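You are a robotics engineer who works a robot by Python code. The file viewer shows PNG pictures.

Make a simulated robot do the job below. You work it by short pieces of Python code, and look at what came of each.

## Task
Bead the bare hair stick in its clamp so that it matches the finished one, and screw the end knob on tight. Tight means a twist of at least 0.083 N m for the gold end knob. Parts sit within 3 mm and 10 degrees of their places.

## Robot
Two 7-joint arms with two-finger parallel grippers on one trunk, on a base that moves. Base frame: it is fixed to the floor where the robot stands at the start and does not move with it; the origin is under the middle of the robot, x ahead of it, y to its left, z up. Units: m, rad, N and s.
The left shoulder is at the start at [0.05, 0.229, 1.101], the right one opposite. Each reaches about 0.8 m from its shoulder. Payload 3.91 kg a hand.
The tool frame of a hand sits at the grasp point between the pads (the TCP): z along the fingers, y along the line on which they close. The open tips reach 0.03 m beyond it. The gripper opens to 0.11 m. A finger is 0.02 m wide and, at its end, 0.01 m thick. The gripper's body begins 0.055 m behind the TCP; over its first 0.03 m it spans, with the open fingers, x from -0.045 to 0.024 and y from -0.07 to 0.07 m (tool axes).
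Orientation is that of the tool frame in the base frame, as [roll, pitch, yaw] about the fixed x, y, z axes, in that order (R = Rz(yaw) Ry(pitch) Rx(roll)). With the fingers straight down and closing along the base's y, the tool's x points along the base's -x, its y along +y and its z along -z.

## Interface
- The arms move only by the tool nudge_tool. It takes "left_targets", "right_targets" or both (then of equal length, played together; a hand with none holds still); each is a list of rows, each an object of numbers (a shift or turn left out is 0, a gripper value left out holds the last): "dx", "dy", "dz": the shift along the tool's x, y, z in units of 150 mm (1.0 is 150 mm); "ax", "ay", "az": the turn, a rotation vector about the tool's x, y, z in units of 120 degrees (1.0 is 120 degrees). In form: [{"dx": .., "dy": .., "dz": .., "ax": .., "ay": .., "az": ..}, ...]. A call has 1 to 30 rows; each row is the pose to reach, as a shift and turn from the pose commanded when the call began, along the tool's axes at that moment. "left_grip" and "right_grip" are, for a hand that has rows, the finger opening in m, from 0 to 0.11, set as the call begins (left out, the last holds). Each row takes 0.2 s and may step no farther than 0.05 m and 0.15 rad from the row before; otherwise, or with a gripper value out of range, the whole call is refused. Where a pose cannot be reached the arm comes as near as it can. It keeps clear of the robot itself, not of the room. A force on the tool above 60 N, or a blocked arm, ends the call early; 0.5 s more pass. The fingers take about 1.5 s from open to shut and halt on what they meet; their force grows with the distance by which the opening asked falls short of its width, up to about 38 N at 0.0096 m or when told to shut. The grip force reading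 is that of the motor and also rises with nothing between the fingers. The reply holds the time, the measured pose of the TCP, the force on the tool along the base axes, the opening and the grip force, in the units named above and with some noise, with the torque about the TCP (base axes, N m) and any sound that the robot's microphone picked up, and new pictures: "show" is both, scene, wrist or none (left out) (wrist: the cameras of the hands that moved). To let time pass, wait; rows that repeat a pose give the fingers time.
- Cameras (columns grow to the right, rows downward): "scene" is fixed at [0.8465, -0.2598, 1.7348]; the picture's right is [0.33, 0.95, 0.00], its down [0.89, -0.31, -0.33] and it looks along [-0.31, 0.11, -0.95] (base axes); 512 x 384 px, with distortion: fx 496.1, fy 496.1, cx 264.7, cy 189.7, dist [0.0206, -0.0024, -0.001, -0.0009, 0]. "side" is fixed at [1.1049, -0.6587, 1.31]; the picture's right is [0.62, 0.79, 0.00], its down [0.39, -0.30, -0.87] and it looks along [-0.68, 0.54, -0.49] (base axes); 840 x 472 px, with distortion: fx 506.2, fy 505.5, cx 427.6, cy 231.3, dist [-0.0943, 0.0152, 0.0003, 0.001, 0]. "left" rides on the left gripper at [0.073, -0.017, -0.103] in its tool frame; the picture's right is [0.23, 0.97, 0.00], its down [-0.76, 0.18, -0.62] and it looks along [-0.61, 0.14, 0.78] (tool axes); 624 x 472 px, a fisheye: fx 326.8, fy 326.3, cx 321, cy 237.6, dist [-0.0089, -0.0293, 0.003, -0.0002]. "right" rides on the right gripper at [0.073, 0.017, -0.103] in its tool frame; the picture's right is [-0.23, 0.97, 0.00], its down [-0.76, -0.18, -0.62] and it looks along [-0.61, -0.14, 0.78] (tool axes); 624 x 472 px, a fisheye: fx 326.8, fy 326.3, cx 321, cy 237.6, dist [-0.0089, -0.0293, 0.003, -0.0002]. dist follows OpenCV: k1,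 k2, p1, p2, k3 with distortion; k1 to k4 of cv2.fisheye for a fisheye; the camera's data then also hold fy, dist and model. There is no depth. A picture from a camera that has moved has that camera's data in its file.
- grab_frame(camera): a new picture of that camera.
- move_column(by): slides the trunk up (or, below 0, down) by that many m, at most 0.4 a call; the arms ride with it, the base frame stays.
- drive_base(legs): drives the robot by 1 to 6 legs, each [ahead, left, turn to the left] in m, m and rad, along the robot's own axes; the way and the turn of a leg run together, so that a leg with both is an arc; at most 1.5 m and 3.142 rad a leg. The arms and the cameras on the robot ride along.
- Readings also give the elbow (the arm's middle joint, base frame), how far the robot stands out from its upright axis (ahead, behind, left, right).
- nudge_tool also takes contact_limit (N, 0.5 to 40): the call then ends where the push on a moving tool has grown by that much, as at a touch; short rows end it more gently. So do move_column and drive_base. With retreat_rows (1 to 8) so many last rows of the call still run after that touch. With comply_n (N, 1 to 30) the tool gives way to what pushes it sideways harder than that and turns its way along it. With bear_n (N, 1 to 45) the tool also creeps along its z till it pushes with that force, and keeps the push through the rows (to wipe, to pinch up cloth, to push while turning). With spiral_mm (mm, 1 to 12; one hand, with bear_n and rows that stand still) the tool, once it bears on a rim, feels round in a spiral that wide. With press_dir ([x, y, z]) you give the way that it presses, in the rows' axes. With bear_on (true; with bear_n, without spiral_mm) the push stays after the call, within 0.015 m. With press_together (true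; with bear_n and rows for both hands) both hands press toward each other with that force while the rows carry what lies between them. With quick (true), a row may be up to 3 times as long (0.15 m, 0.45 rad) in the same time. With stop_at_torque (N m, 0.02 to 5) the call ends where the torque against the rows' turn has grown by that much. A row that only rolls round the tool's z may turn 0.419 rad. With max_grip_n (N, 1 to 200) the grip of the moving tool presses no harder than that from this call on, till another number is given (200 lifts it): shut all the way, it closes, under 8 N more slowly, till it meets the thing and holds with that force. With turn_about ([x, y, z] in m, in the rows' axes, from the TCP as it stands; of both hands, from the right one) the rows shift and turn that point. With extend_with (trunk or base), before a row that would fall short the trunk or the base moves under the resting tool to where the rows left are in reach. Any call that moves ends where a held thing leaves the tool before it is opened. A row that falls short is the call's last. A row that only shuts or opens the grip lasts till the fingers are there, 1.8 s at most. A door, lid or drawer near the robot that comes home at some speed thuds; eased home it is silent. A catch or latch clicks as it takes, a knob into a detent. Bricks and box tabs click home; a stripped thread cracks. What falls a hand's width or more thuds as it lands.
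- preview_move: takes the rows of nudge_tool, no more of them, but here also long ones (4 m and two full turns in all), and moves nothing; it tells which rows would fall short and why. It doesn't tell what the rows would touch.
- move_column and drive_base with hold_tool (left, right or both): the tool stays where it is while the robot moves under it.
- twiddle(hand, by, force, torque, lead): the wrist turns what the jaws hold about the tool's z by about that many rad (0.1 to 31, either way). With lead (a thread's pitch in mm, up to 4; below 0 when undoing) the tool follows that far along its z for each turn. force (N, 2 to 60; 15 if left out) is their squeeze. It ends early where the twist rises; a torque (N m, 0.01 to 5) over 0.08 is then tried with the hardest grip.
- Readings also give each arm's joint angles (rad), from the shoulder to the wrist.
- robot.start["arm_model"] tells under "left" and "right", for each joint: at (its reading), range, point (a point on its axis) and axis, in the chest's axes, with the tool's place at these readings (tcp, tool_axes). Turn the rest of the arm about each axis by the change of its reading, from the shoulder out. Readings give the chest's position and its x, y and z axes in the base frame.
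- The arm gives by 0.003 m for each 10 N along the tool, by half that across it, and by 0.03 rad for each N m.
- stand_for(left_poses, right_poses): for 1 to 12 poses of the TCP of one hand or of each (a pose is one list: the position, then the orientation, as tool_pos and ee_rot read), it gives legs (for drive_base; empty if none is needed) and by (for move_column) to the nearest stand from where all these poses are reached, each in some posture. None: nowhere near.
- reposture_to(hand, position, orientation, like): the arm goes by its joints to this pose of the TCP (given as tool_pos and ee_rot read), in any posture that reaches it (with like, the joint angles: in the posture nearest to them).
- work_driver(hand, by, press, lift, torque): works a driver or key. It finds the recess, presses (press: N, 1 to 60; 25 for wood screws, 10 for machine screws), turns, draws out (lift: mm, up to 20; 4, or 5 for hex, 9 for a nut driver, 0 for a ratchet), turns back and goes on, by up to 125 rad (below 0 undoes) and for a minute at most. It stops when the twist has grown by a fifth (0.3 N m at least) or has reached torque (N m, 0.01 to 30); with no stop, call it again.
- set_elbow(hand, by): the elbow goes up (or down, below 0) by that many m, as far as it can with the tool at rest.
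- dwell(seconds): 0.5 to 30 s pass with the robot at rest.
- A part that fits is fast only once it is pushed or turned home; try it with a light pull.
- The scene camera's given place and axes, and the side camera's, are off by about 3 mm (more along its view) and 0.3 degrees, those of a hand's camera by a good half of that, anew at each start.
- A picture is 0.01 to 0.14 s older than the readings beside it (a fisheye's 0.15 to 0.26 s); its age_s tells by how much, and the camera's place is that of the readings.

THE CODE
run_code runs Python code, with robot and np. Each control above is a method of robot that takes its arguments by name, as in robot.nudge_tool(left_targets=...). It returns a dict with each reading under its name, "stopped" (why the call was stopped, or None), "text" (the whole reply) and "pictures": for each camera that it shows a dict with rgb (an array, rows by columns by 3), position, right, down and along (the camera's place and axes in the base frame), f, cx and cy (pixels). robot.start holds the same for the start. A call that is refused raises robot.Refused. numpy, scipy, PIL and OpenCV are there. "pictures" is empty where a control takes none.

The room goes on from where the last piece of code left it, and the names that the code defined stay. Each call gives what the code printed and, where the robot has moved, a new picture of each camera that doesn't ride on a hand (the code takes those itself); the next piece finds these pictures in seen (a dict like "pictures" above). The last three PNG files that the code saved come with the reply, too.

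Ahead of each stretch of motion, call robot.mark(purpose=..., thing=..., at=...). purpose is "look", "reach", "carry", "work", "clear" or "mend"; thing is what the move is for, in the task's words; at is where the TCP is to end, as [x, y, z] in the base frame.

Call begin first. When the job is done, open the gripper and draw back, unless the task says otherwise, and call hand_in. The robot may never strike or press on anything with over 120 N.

Request:
begin()

```text
The code runs in /workdir/runs/start0.
t: 0.0
left_tool_pos: [0.4808, 0.0859, 1.1045]
left_ee_rot: [-3.141, -0.001, 3.141]
left_wrist_force: [0.0, -0.2, -0.4]
left_moment: [0.02, 0.03, 0.04]
left_finger_gap: 0.11
left_grasp_force: 0.0
left_joint angles: [1.854, 0.379, -1.358, 1.4, -1.354, 1.922, -2.054]
left_elbow: [0.3316, 0.3263, 1.1877]
right_tool_pos: [0.3666, -0.3104, 1.1079]
right_ee_rot: [3.141, -0.001, 3.14]
right_wrist_force: [0.1, -0.8, 0.1]
right_moment: [0.02, -0.04, -0.01]
right_finger_gap: 0.1098
right_grasp_force: 0.0
right_joint angles: [-0.274, 2.183, 0.614, 1.925, -0.927, 1.599, -2.503]
right_elbow: [0.1134, -0.4748, 1.2784]
trunk travel left (down, up): [-0.321, 0.182]
robot x, y, heading: [0.0022, -0.0015, 0.003]
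stands out: [0.526, 0.295, 0.393, 0.551]
chest position: [-0.0003, -0.0003, 1.101]
chest axes: [[1.0, 0.0, 0.0], [0.0, 1.0, 0.0], [0.0, 0.0, 1.0]]
at 0 s; pictures: scene, side
```

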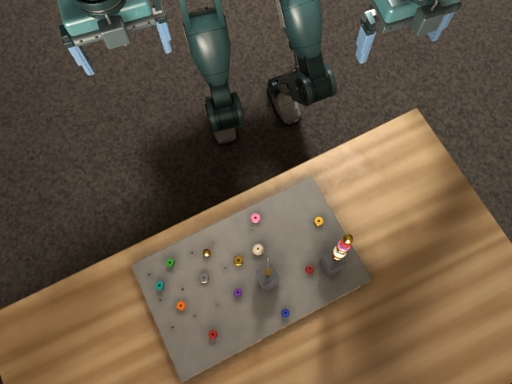

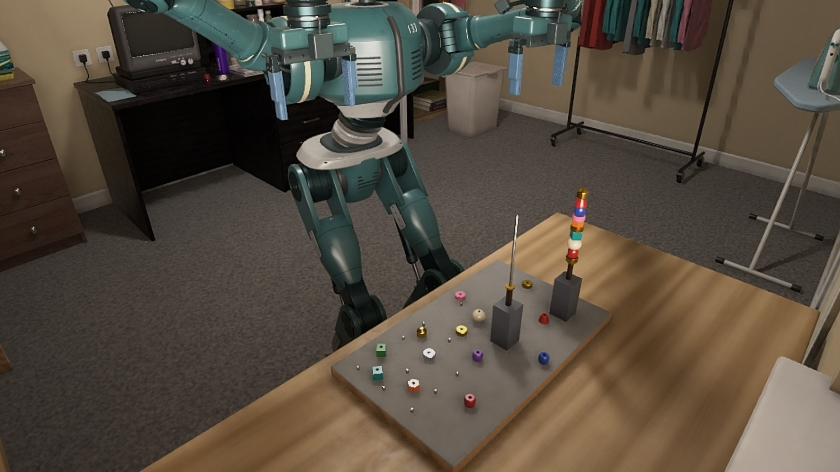

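```python
from PIL import Image
import cv2
print(robot.start.keys())
print(robot.start['arm_model'])
P={}
for c in ['scene','side','left','right']:
    r=robot.grab_frame(camera=c)
    print(r.keys())
    P[c]=r['pictures'][c]
    print({k:v for k,v in P[c].items() if k!='rgb'})
def crop(p,box,s,name):
    im=Image.fromarray(p['rgb'] if isinstance(p,dict) else p).crop(box)
    im=im.resize((int(im.width*s),int(im.height*s)),Image.BICUBIC); im.save(name); return im
crop(P['side'],(320,170,630,472),4,'a.png')
crop(P['scene'],(120,165,385,384),5,'b.png')
Image.fromarray(np.hstack([P['left']['rgb'],P['right']['rgb']])).save('c.png')
```

```text
dict_keys(['stopped', 'text', 't', 'left_tool_pos', 'left_ee_rot', 'left_wrist_force', 'left_moment', 'left_finger_gap', 'left_grasp_force', 'left_joint angles', 'left_elbow', 'right_tool_pos', 'right_ee_rot', 'right_wrist_force', 'right_moment', 'right_finger_gap', 'right_grasp_force', 'right_joint angles', 'right_elbow', 'trunk travel left (down, up)', 'robot x, y, heading', 'stands out', 'chest position', 'chest axes', 'pictures', 'arm_model'])
{'left': {'at': [1.85284, 0.37874, -1.35804, 1.39906, -1.35368, 1.92073, -2.05443], 'range': [[-1.15192, 2.96706], [-0.40143, 2.56563], [-2.56563, 2.56563], [0.03491, 2.51327], [-2.86234, 2.86234], [-2.00713, 2.00713], [-3.00197, 3.00197]], 'point': [[0.05, 0.1646, 0.0], [0.05, 0.229, 0.0], [0.133, 0.2634, 0.0241], [0.3324, 0.3255, 0.0862], [0.3909, 0.256, 0.1232], [0.48, 0.0864, 0.1933], [0.48, 0.0864, 0.1383]], 'axis': [[0.0, -1.0, 0.0], [-0.2783, 0.0, 0.9605], [-0.8924, -0.3698, -0.2586], [0.3471, -0.1963, -0.9171], [-0.4365, 0.8317, -0.3432], [0.8853, 0.465, 0.0006], [-0.0007, 0.0, 1.0]], 'slides': [False, False, False, False, False, False, False], 'tcp': [0.4801, 0.0864, 0.0033], 'tool_axes':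 [[-1.0, 0.0, -0.0007], [0.0, 1.0, 0.0], [0.0007, 0.0, -1.0]]}, 'right': {'at': [-0.27332, 2.18271, 0.6147, 1.92492, -0.92747, 1.59802, -2.50315], 'range': [[-1.15192, 2.96706], [-0.40143, 2.56563], [-2.56563, 2.56563], [0.03491, 2.51327], [-2.86234, 2.86234], [-2.00713, 2.00713], [-3.00197, 3.00197]], 'point': [[0.05, -0.1646, 0.0], [0.05, -0.229, 0.0], [0.0644, -0.3051, 0.0514], [0.1164, -0.4761, 0.1761], [0.2027, -0.4321, 0.1908], [0.3667, -0.3108, 0.1964], [0.3667, -0.3108, 0.1414]], 'axis': [[0.0, -1.0, 0.0], [-0.9629, 0.0, 0.27], [0.1551, -0.8186, 0.5531], [-0.3748, 0.4693, 0.7996], [0.8036, 0.5946, 0.0277], [-0.5948, 0.8039, -0.0004], [0.0006, -0.0001, -1.0]], 'slides': [False, False, False, False, False, False, False], 'tcp': [0.3668, -0.3108, 0.0064], 'tool_axes': [[-1.0, 0.0014, -0.0006], [0.0014, 1.0, -0.0001], [0.0006, -0.0001, -1.0]]}}
dict_keys(['stopped', 'text', 'taken', 'pictures'])
{'position': array([ 0.8465, -0.2598,  1.7348]), 'right': array([0.3258, 0.9455, 0.    ]), 'down': array([ 0.8939, -0.308 , -0.3258]), 'along': array([-0.308 ,  0.1061, -0.9454]), 'f': 496.1, 'cx': 264.7, 'cy': 189.7, 'fy': 496.1, 'dist': array([ 0.0206, -0.0024, -0.001 , -0.0009,  0.    ]), 'model': 'radial', 'age_s': 0.092}
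dict_keys(['stopped', 'text', 'taken', 'pictures'])
{'position': array([ 1.1049, -0.6587,  1.31  ]), 'right': array([0.6185, 0.7858, 0.    ]), 'down': array([ 0.3869, -0.3045, -0.8704]), 'along': array([-0.684 ,  0.5383, -0.4924]), 'f': 506.2, 'cx': 427.6, 'cy': 231.3, 'fy': 505.5, 'dist': array([-0.0943,  0.0152,  0.0003,  0.001 ,  0.    ]), 'model': 'radial', 'age_s': 0.043}
dict_keys(['stopped', 'text', 'taken', 'pictures'])
{'position': array([0.4075, 0.0688, 1.2079]), 'right': array([-0.2277,  0.9737, -0.0017]), 'down': array([0.7606, 0.1789, 0.6241]), 'along': array([ 0.6081,  0.1409, -0.7813]), 'f': 326.8, 'cx': 321.0, 'cy': 237.6, 'fy': 326.3, 'dist': array([-0.0089, -0.0293,  0.003 , -0.0002]), 'model': 'fisheye', 'age_s': 0.193}
dict_keys(['stopped', 'text', 'taken', 'pictures'])
{'position': array([ 0.2942, -0.2923,  1.2112]), 'right': array([2.271e-01, 9.738e-01, 4.000e-04]), 'down': array([ 0.761 , -0.1777,  0.624 ]), 'along': array([ 0.6078, -0.1414, -0.7814]), 'f': 326.8, 'cx': 321.0, 'cy': 237.6, 'fy': 326.3, 'dist': array([-0.0089, -0.0293,  0.003 , -0.0002]), 'model': 'fisheye', 'age_s': 0.16}
at 0 s; pictures: a.png, b.png, c.png
```

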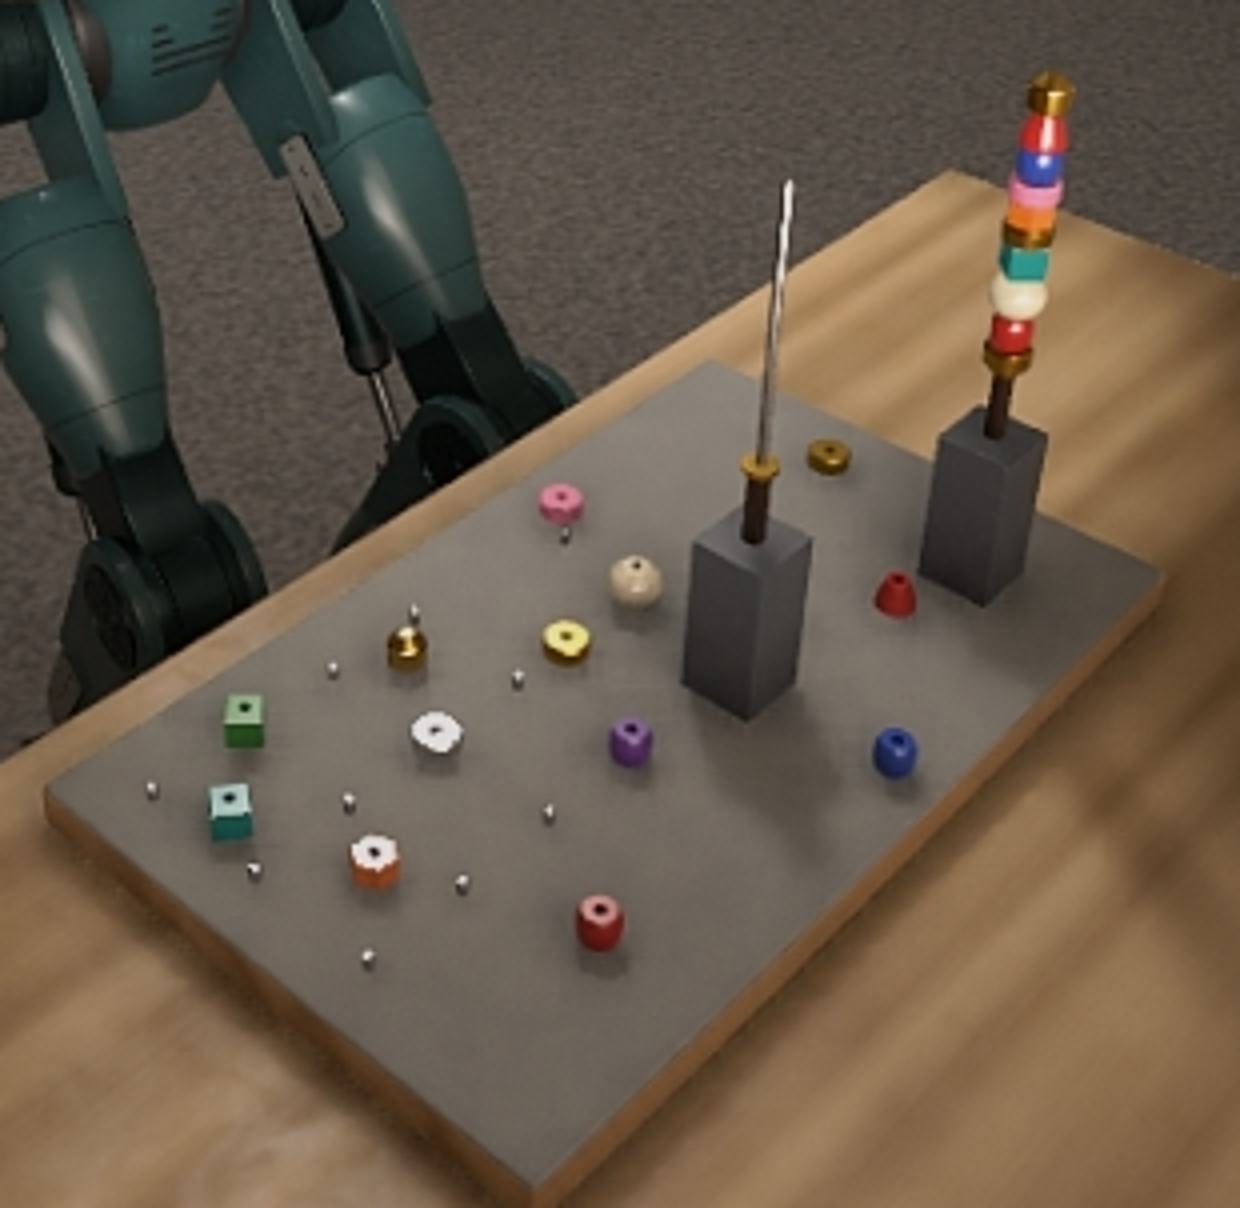

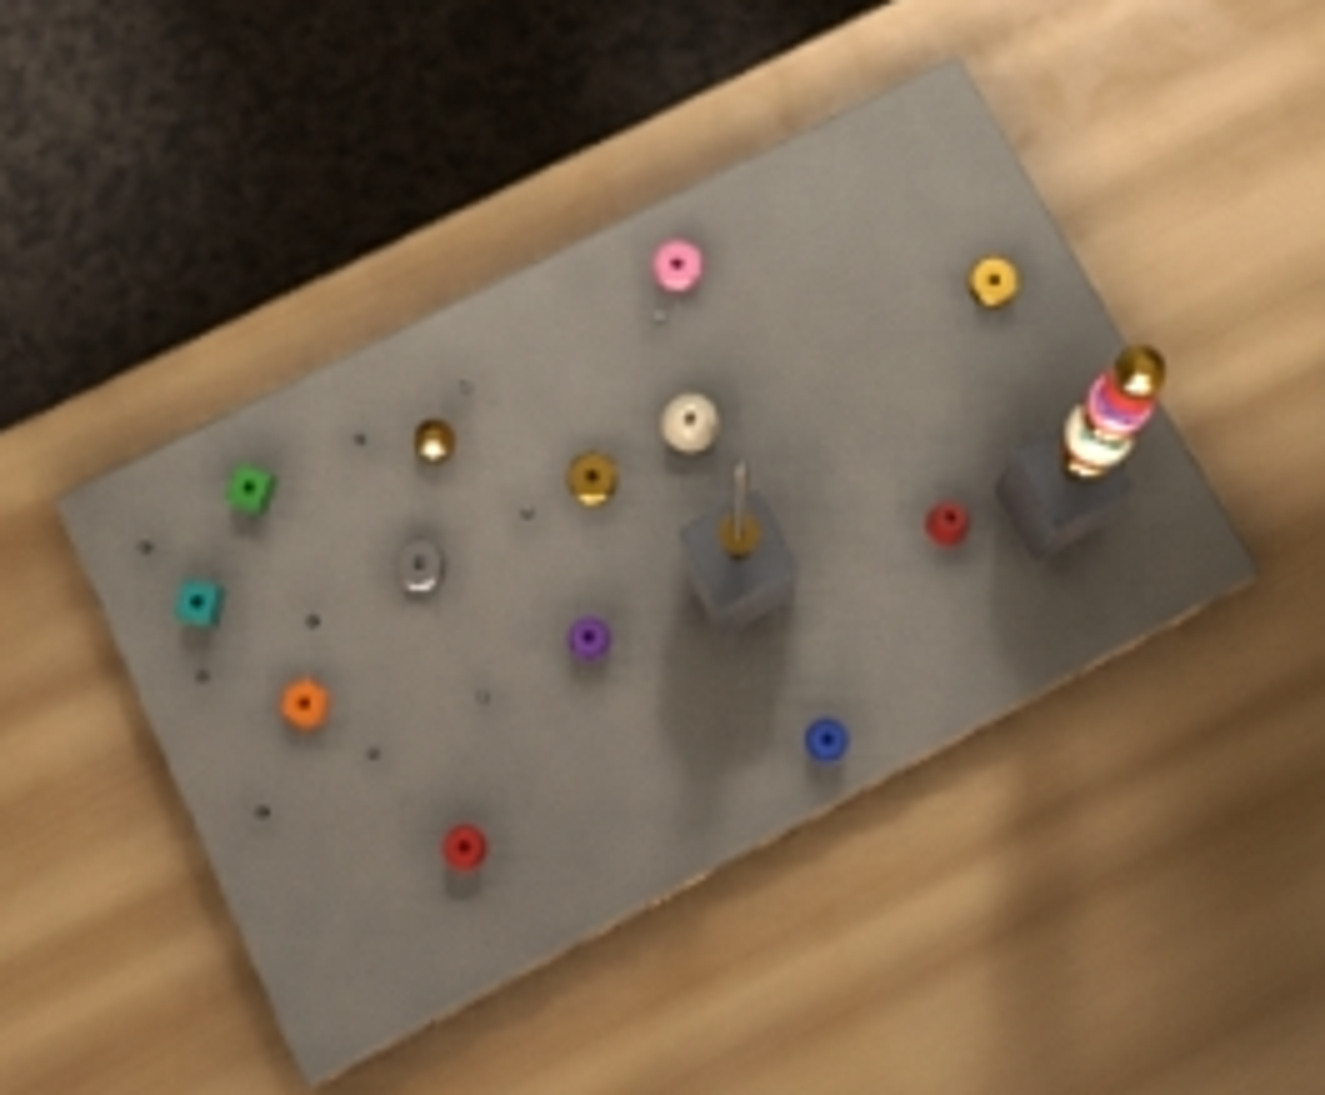

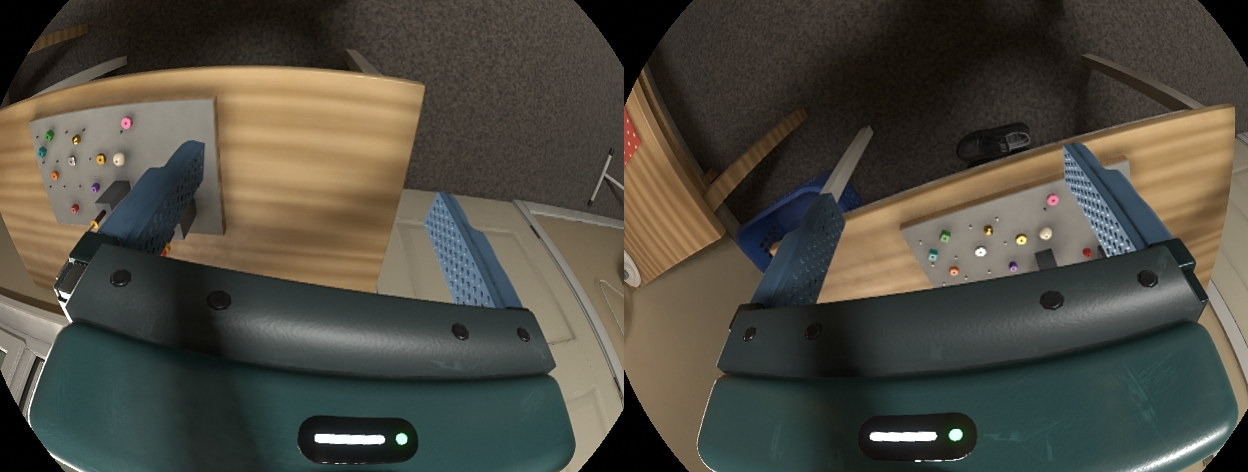

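```python
from scipy.spatial.transform import Rotation as Rot, Slerp
from scipy.optimize import least_squares
np.set_printoptions(precision=4,suppress=True,linewidth=150)
def avg(c,n=12):
    fs=[robot.grab_frame(camera=c)['pictures'][c] for i in range(n)]
    p=dict(fs[0]); p['rgbf']=np.mean([f['rgb'].astype(float) for f in fs],0); p['rgb']=p['rgbf'].round().astype(np.uint8)
    for k in ['position','right','down','along']: p[k]=np.mean([f[k] for f in fs],0)
    return p
A0={c:avg(c,16) for c in ['scene','side','left','right']}
def Km(p): return np.array([[p['f'],0,p['cx']],[0,p['fy'],p['cy']],[0,0,1.]])
def Rm(p): return np.array([p['right'],p['down'],p['along']]).T
def ray(p,uv):
    uv=np.array(uv,float).reshape(-1,1,2)
    if p['model']=='fisheye': n=cv2.fisheye.undistortPoints(uv,Km(p),np.array(p['dist']))
    else: n=cv2.undistortPoints(uv,Km(p),np.array(p['dist']))
    d=Rm(p)@np.r_[n.ravel(),1]; return np.array(p['position']),d/np.linalg.norm(d)
def proj(p,X):
    X=np.array(X,float).reshape(-1,3); Y=(X-p['position'])@Rm(p)
    if p['model']=='fisheye': u,_=cv2.fisheye.projectPoints(Y.reshape(-1,1,3),np.zeros(3),np.zeros(3),Km(p),np.array(p['dist']))
    else: u,_=cv2.projectPoints(Y,np.zeros(3),np.zeros(3),Km(p),np.array(p['dist']))
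    return u.reshape(-1,2).squeeze()
def tri(obs):
    M=np.zeros((3,3));b=np.zeros(3);rs=[ray(p,uv) for p,uv in obs]
    for o,d in rs:
        Q=np.eye(3)-np.outer(d,d);M+=Q;b+=Q@o
    X=np.linalg.solve(M,b)
    return X,np.array([np.linalg.norm(np.cross(X-o,d)) for o,d in rs])
def onz(p,uv,z):
    o,d=ray(p,uv); return o+d*(z-o[2])/d[2]
sd=lambda u,v:(320+(u+.5)/4-.5,170+(v+.5)/4-.5)
sc=lambda u,v:(120+(u+.5)/5-.5,165+(v+.5)/5-.5)
pts={'pink':((677,263),(561,496)),'goldA':((994,280),(829,450)),'cream':((689,418),(637,565)),'goldB':((592,476),(566,636)),
'cone':((949,518),(898,579)),'blue':((827,739),(897,738)),'purple':((589,636),(632,729)),'silver':((420,564),(436,730)),'green':((249,487),(245,707)),
'teal':((197,602),(229,797)),'orange':((304,703),(374,852)),'red':((464,847),(600,909)),'tip':((741,464),(789,183)),'collar':((739,535),(760,465)),
'knob':((434,440),(407,648)),'knobF':((1139,369),(1051,94)),'c1':((57,499),(46,791)),'c2':((958,58),(710,359)),'c3':((1257,572),(1165,573)),'c4':((313,1085),(535,1190))}
X0={}
for k,(a,b) in pts.items():
    X0[k],e=tri([(A0['scene'],sc(*a)),(A0['side'],sd(*b))]); print(k,X0[k],e)
crop(A0['side'],(500,180,610,300),10,'a.png')
crop(A0['side'],(360,270,560,420),7,'b.png')
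crop(A0['right'],(270,170,490,300),6,'c.png')
```

```text
pink [ 0.5913 -0.189   0.7967] [0.0033 0.0033]
goldA [ 0.6384 -0.0738  0.796 ] [0.0035 0.0035]
cream [ 0.6538 -0.2048  0.8064] [0.0037 0.0037]
goldB [ 0.6603 -0.2468  0.7962] [0.0031 0.0031]
cone [ 0.7207 -0.1244  0.8009] [0.0033 0.0033]
blue [ 0.782  -0.1958  0.8023] [0.0029 0.0029]
purple [ 0.7181 -0.2664  0.8015] [0.0031 0.0031]
silver [ 0.6707 -0.3185  0.7964] [0.0027 0.0027]
green [ 0.6232 -0.3703  0.8027] [0.0031 0.0031]
teal [ 0.6584 -0.4001  0.8031] [0.0029 0.0029]
orange [ 0.7061 -0.3733  0.7985] [0.0028 0.0028]
red [ 0.7745 -0.3325  0.802 ] [0.0026 0.0026]
tip [ 0.7133 -0.2059  1.0024] [0.0036 0.0036]
collar [ 0.7147 -0.207   0.8901] [0.0029 0.0029]
knob [ 0.6275 -0.2993  0.7962] [0.0034 0.0034]
knobF [ 0.7258 -0.083   1.0038] [0.004 0.004]
c1 [ 0.5999 -0.4424  0.786 ] [0.0037 0.0037]
c2 [ 0.5441 -0.0524  0.7877] [0.0034 0.0034]
c3 [ 0.7765 -0.0186  0.7853] [0.0036 0.0036]
c4 [ 0.8328 -0.4087  0.7854] [0.0018 0.0018]
at 0 s; pictures: a.png, b.png, c.png
```

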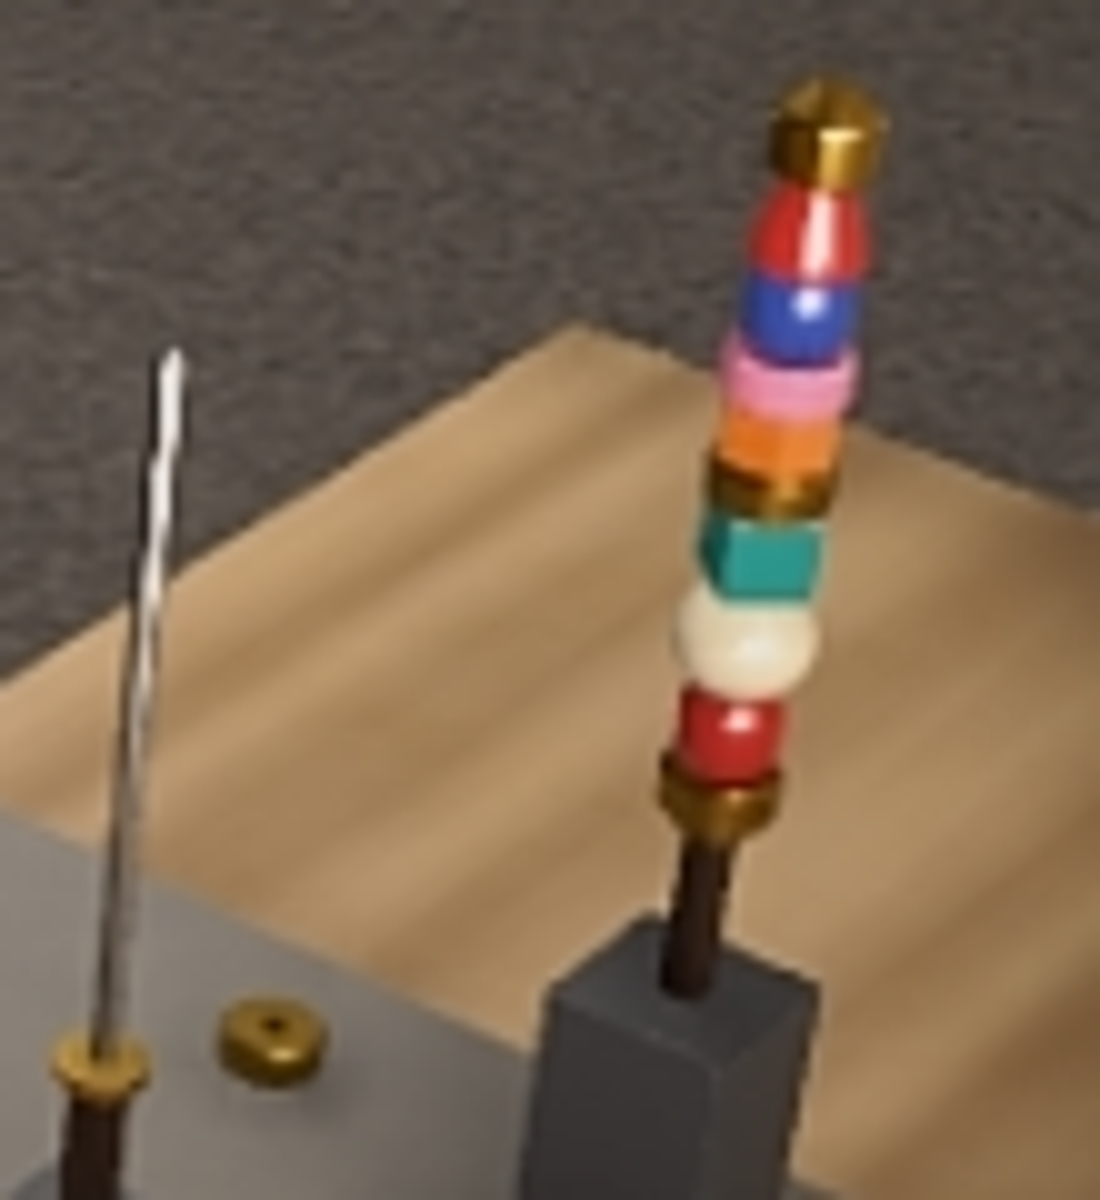

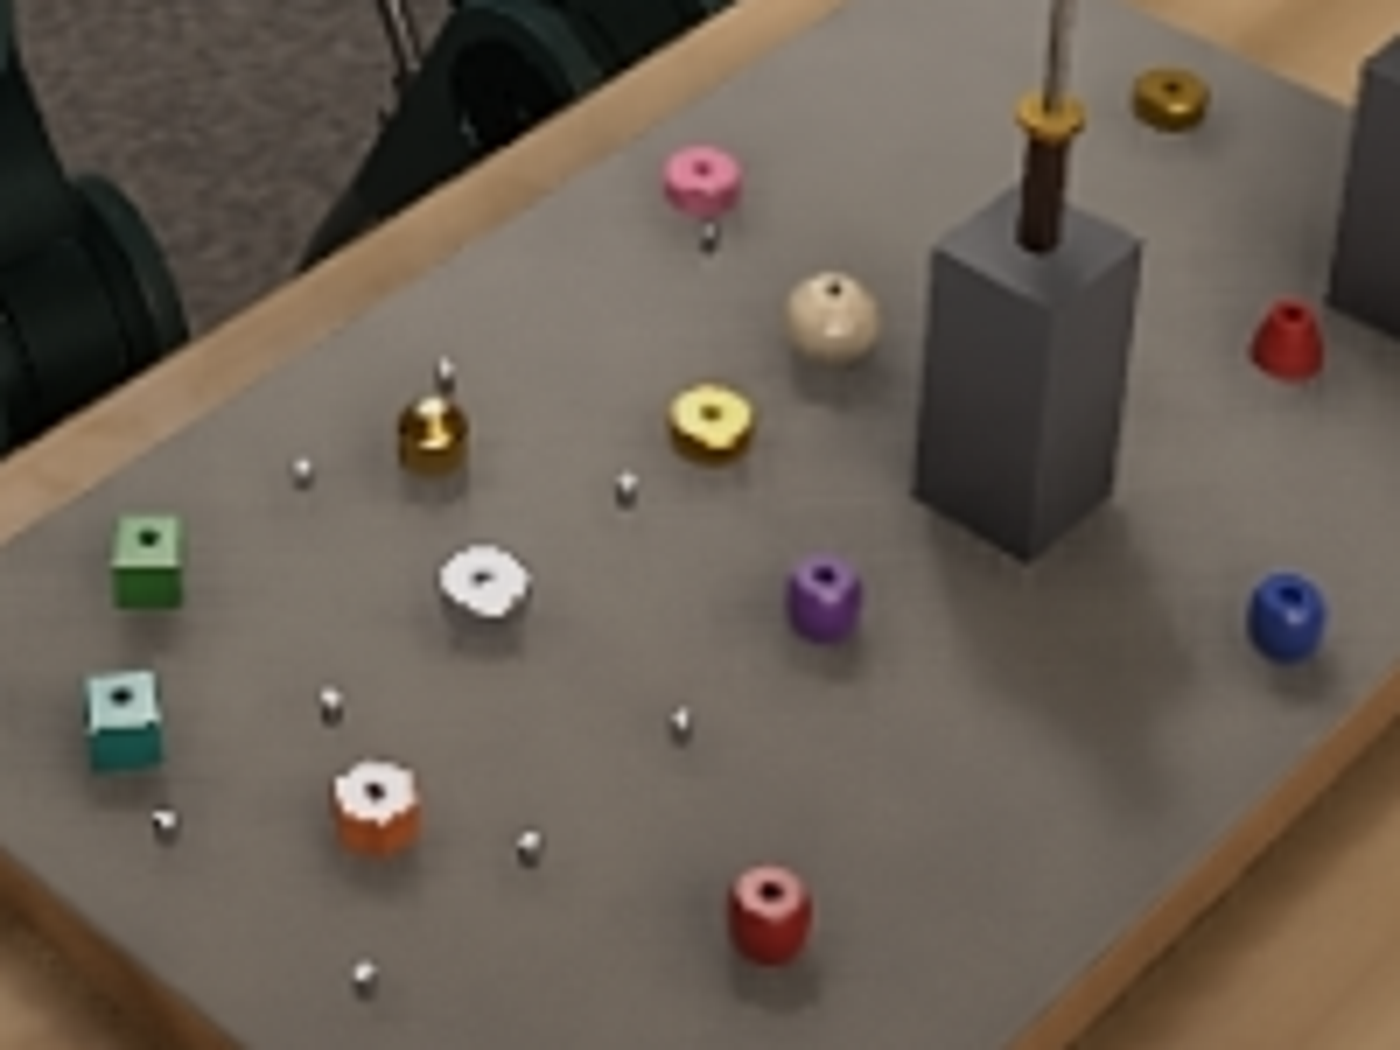

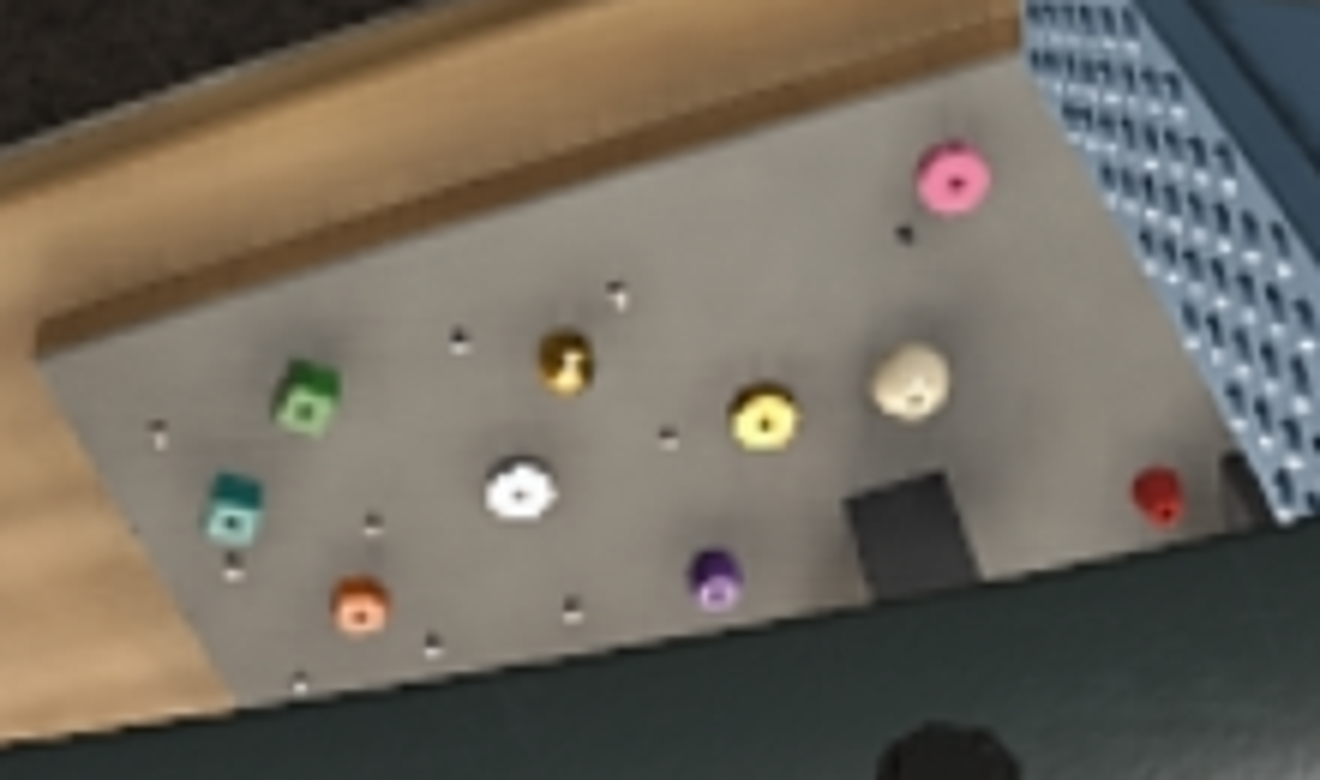

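```python
crop(A0['side'],(220,0,400,135),7,'a.png')
crop(A0['scene'],(40,0,200,90),7,'b.png')
crop(A0['right'],(0,0,624,472),2,'c.png')
for i in range(4):
    r=robot.grab_frame(camera='right'); p=r['pictures']['right']; print(p['position'],p['along'],r['taken'])
print(r['text'])
print([m for m in dir(robot) if not m.startswith('_')])
```

```text
[ 0.2942 -0.2923  1.2112] [ 0.6078 -0.1414 -0.7814] 
[ 0.2942 -0.2923  1.2112] [ 0.6078 -0.1414 -0.7814] 
[ 0.2942 -0.2923  1.2112] [ 0.6078 -0.1414 -0.7814] 
[ 0.2942 -0.2923  1.2112] [ 0.6078 -0.1414 -0.7814] 
taken
['Refused', 'start']
at 0 s; pictures: a.png, b.png, c.png
```

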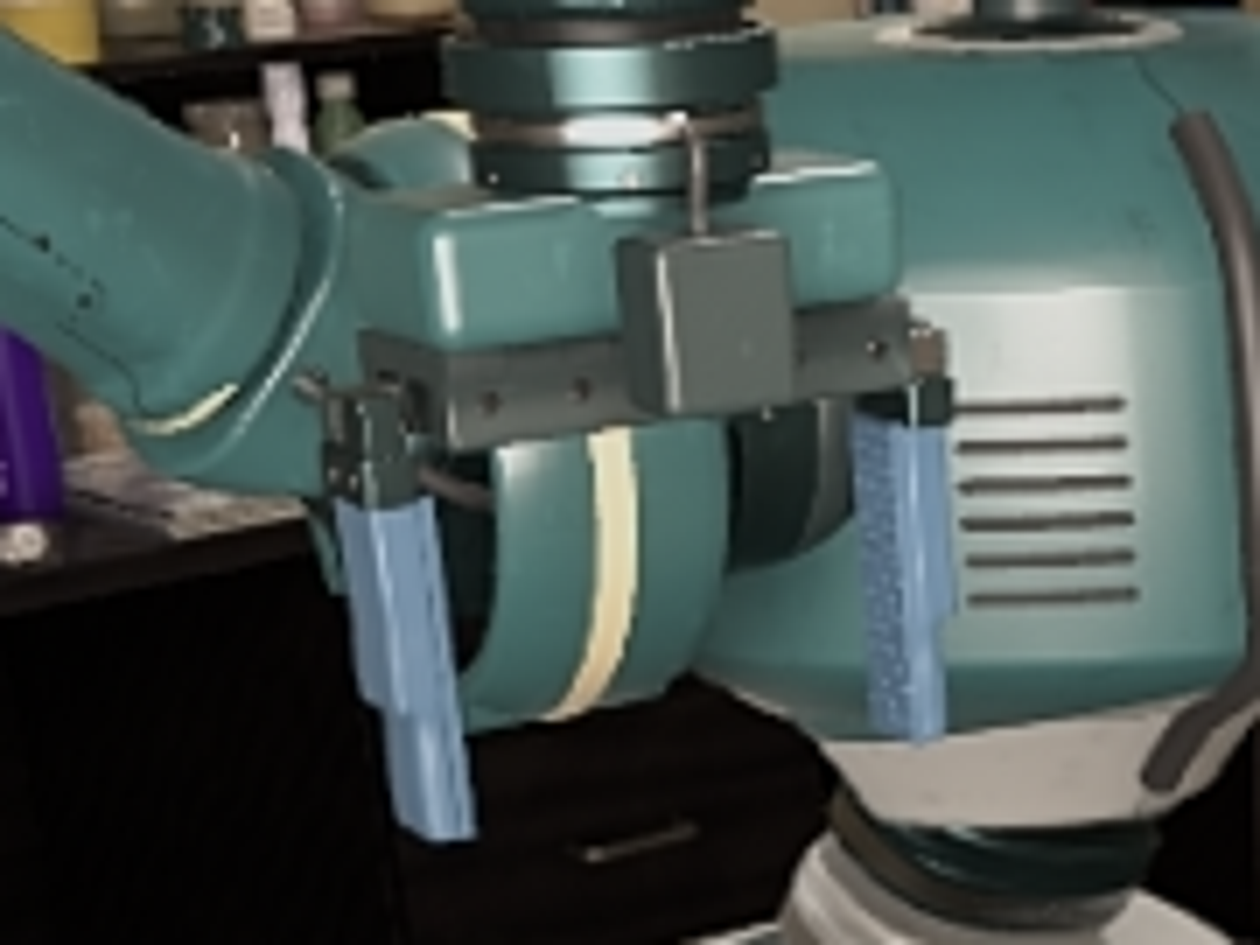

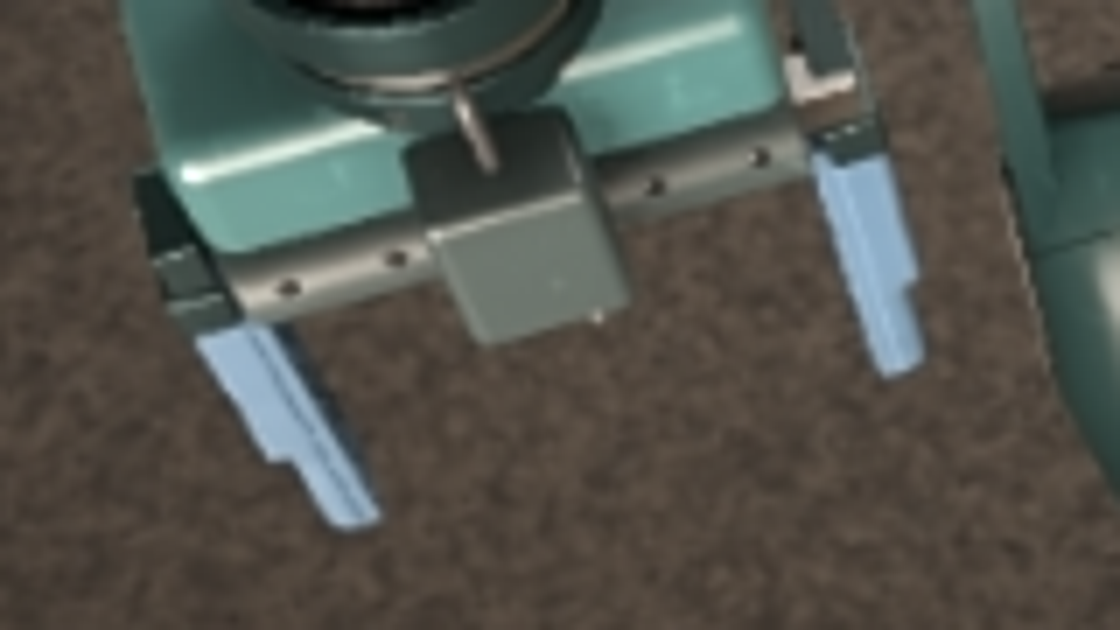

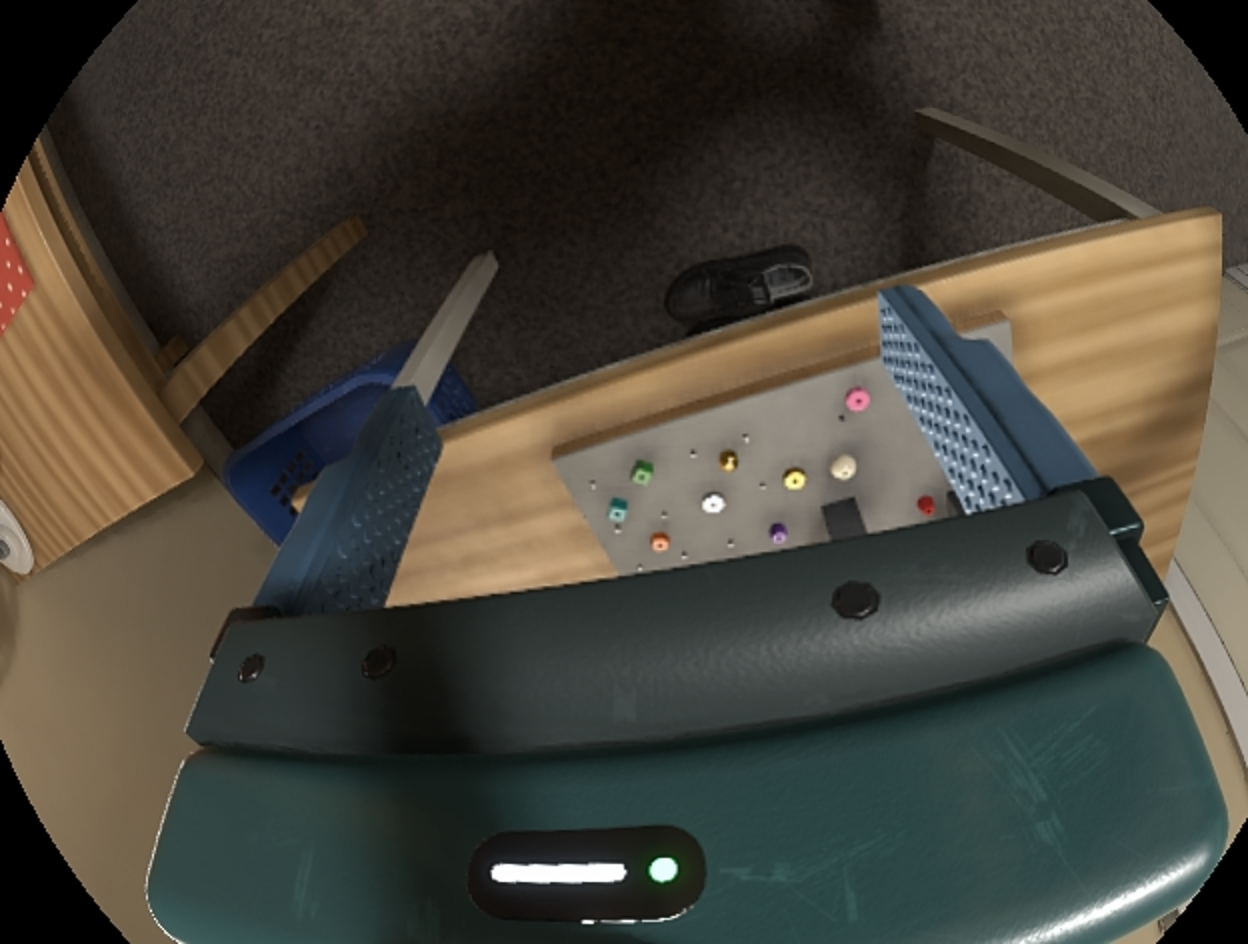

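```python
AM=robot.start['arm_model']['right']
def fk(q,full=False):
    R=np.eye(3);t=np.zeros(3);ps=[]
    for i in range(7):
        a=np.array(AM['axis'][i]);a=a/np.linalg.norm(a);p=np.array(AM['point'][i]);ps.append(R@p+t)
        Ri=Rot.from_rotvec(a*(q[i]-AM['at'][i])).as_matrix()
        t=R@(p-Ri@p)+t;R=R@Ri
    out=(R@np.array(AM['tcp'])+t,R@np.array(AM['tool_axes']).T)
    return out+(ps,) if full else out
lo,hi=np.array(AM['range']).T
def Rg(tilt,yaw):
    t=np.radians(tilt)
    z=np.array([np.sin(t),0,-np.cos(t)]);x=np.array([np.cos(t),0,np.sin(t)]);y=np.cross(z,x)
    return Rot.from_euler('z',yaw,degrees=True).as_matrix()@np.array([x,y,z]).T
def ik(p,R,q0,chest,w=0.002):
    def f(q):
        a,B=fk(q); return np.r_[(a+chest-p),0.3*Rot.from_matrix(B@R.T).as_rotvec(),w*(q-q0)]
    s=least_squares(f,np.clip(q0,lo+.03,hi-.03),bounds=(lo+.02,hi-.02)); return s.x,np.linalg.norm(s.fun[:6])
q0=np.array(AM['at'])
order=['goldB','red','cream','teal','goldA','orange','pink','blue','cone']
for bx in [0,0.1,0.14]:
    chest=np.array([bx,0,1.101]);print('base',bx)
    qq=q0.copy();qq[6]+=np.pi
    for k in order+['tip','collar']:
        R=Rg(40,-34 if k=='teal' else 0);p=X0[k]-R[:,2]*0.025
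        q,e=ik(p,R,qq,chest);print(k,q.round(2),round(e,4),(fk(q,1)[2][3]+chest).round(2))
    for k in ['knob','tip']:
        R=Rg(0,0);p=X0[k]-R[:,2]*0.035
        q,e=ik(p,R,qq,chest);print('V',k,q.round(2),round(e,4))
```

```text
base 0
goldB [-1.13  2.55  0.51  1.61 -2.21  0.4   1.57] 0.0571 [ 0.29 -0.39  1.2 ]
red [-1.13  2.55  0.43  1.3  -1.47  0.22  0.79] 0.1141 [ 0.29 -0.4   1.2 ]
cream [-1.13  2.55  0.6   1.68 -2.21  0.49  1.57] 0.0648 [ 0.29 -0.39  1.2 ]
teal [-1.13  2.55  0.39  1.44 -1.98  0.58  1.78] 0.0425 [ 0.29 -0.4   1.19]
goldA [-1.13  2.55  0.75  1.86 -2.25  0.63  1.65] 0.1364 [ 0.3  -0.39  1.2 ]
orange [-1.13  2.55  0.3   1.33 -1.46  0.14  0.81] 0.0586 [ 0.29 -0.4   1.19]
pink [-1.13  2.55  0.59  1.85 -2.4   0.61  1.8 ] 0.0468 [ 0.29 -0.39  1.2 ]
blue [-1.13  2.55  0.63  1.48 -1.9   0.38  1.21] 0.1565 [ 0.3  -0.39  1.2 ]
cone [-1.13  2.55  0.71  1.66 -2.1   0.5   1.44] 0.1484 [ 0.3  -0.39  1.2 ]
tip [-1.13  2.55  1.06  1.35 -1.68  0.84  0.86] 0.0322 [ 0.3  -0.39  1.21]
collar [-1.13  2.55  0.78  1.48 -1.82  0.57  1.11] 0.0619 [ 0.3  -0.39  1.2 ]
V knob [-1.13  2.55  0.57  1.3  -0.95  0.91  0.34] 0.077
V tip [-1.13  2.55  1.15  1.14 -1.19  1.35  0.47] 0.132
base 0.1
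goldB [-1.13  2.55  0.46  1.87 -2.58  0.59  1.98] 0.0052 [ 0.39 -0.4   1.2 ]
red [-1.13  2.55  0.37  1.44 -1.98  0.22  1.33] 0.0381 [ 0.39 -0.4   1.19]
cream [-1.13  2.55  0.56  1.93 -2.49  0.69  1.91] 0.0168 [ 0.39 -0.39  1.2 ]
teal [-1.13  2.38  0.45  1.73 -2.3   0.8   2.01] 0.0001 [ 0.37 -0.44  1.18]
goldA [-1.13  2.55  0.75  2.07 -2.39  0.79  1.87] 0.1005 [ 0.4  -0.39  1.2 ]
orange [-1.13  2.41  0.33  1.55 -2.41  0.24  1.65] 0.0004 [ 0.37 -0.43  1.18]
pink [-1.13  2.55  0.54  2.14 -2.63  0.84  2.09] 0.0157 [ 0.39 -0.39  1.2 ]
blue [-1.13  2.55  0.61  1.64 -2.14  0.47  1.49] 0.0884 [ 0.4  -0.39  1.2 ]
cone [-1.13  2.55  0.7   1.85 -2.28  0.63  1.69] 0.0944 [ 0.4  -0.39  1.2 ]
tip [-0.86  2.55  0.77  1.71 -1.69  0.79  1.16] 0.0 [ 0.36 -0.39  1.26]
collar [-1.13  2.53  0.8   1.71 -2.07  0.73  1.41] 0.0001 [ 0.39 -0.4   1.2 ]
V knob [-1.13  2.55  0.54  1.44 -1.    0.91  0.46] 0.0054
V tip [-1.13  2.55  1.21  1.24 -1.21  1.5   0.58] 0.0563
base 0.14
goldB [-1.13  2.47  0.47  2.01 -2.67  0.71  2.03] 0.0002 [ 0.42 -0.41  1.19]
red [-1.13  2.55  0.34  1.52 -2.31  0.24  1.67] 0.011 [ 0.43 -0.4   1.19]
cream [-1.13  2.55  0.54  2.06 -2.59  0.79  2.04] 0.0047 [ 0.43 -0.39  1.2 ]
teal [-1.13  2.22  0.51  1.89 -2.41  0.93  2.  ] 0.0001 [ 0.37 -0.47  1.17]
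goldA [-1.13  2.55  0.74  2.17 -2.43  0.86  1.95] 0.0919 [ 0.44 -0.39  1.2 ]
orange [-1.13  2.2   0.47  1.72 -2.44  0.4   1.48] 0.0002 [ 0.37 -0.47  1.17]
pink [-1.13  2.55  0.51  2.26 -2.71  0.95  2.19] 0.0111 [ 0.43 -0.39  1.2 ]
blue [-1.13  2.55  0.6   1.72 -2.25  0.52  1.62] 0.0649 [ 0.44 -0.39  1.2 ]
cone [-1.13  2.55  0.69  1.94 -2.36  0.7   1.79] 0.0777 [ 0.44 -0.39  1.2 ]
tip [-0.8   2.47  0.78  1.88 -1.77  0.85  1.26] 0.0 [ 0.38 -0.41  1.27]
collar [-1.13  2.43  0.84  1.89 -2.17  0.84  1.49] 0.0001 [ 0.42 -0.42  1.19]
V knob [-1.11  2.44  0.58  1.62 -1.17  0.93  0.6 ] 0.0
V tip [-1.13  2.55  1.24  1.29 -1.21  1.56  0.64] 0.0274
at 0 s; pictures: none, as the robot has not moved
```

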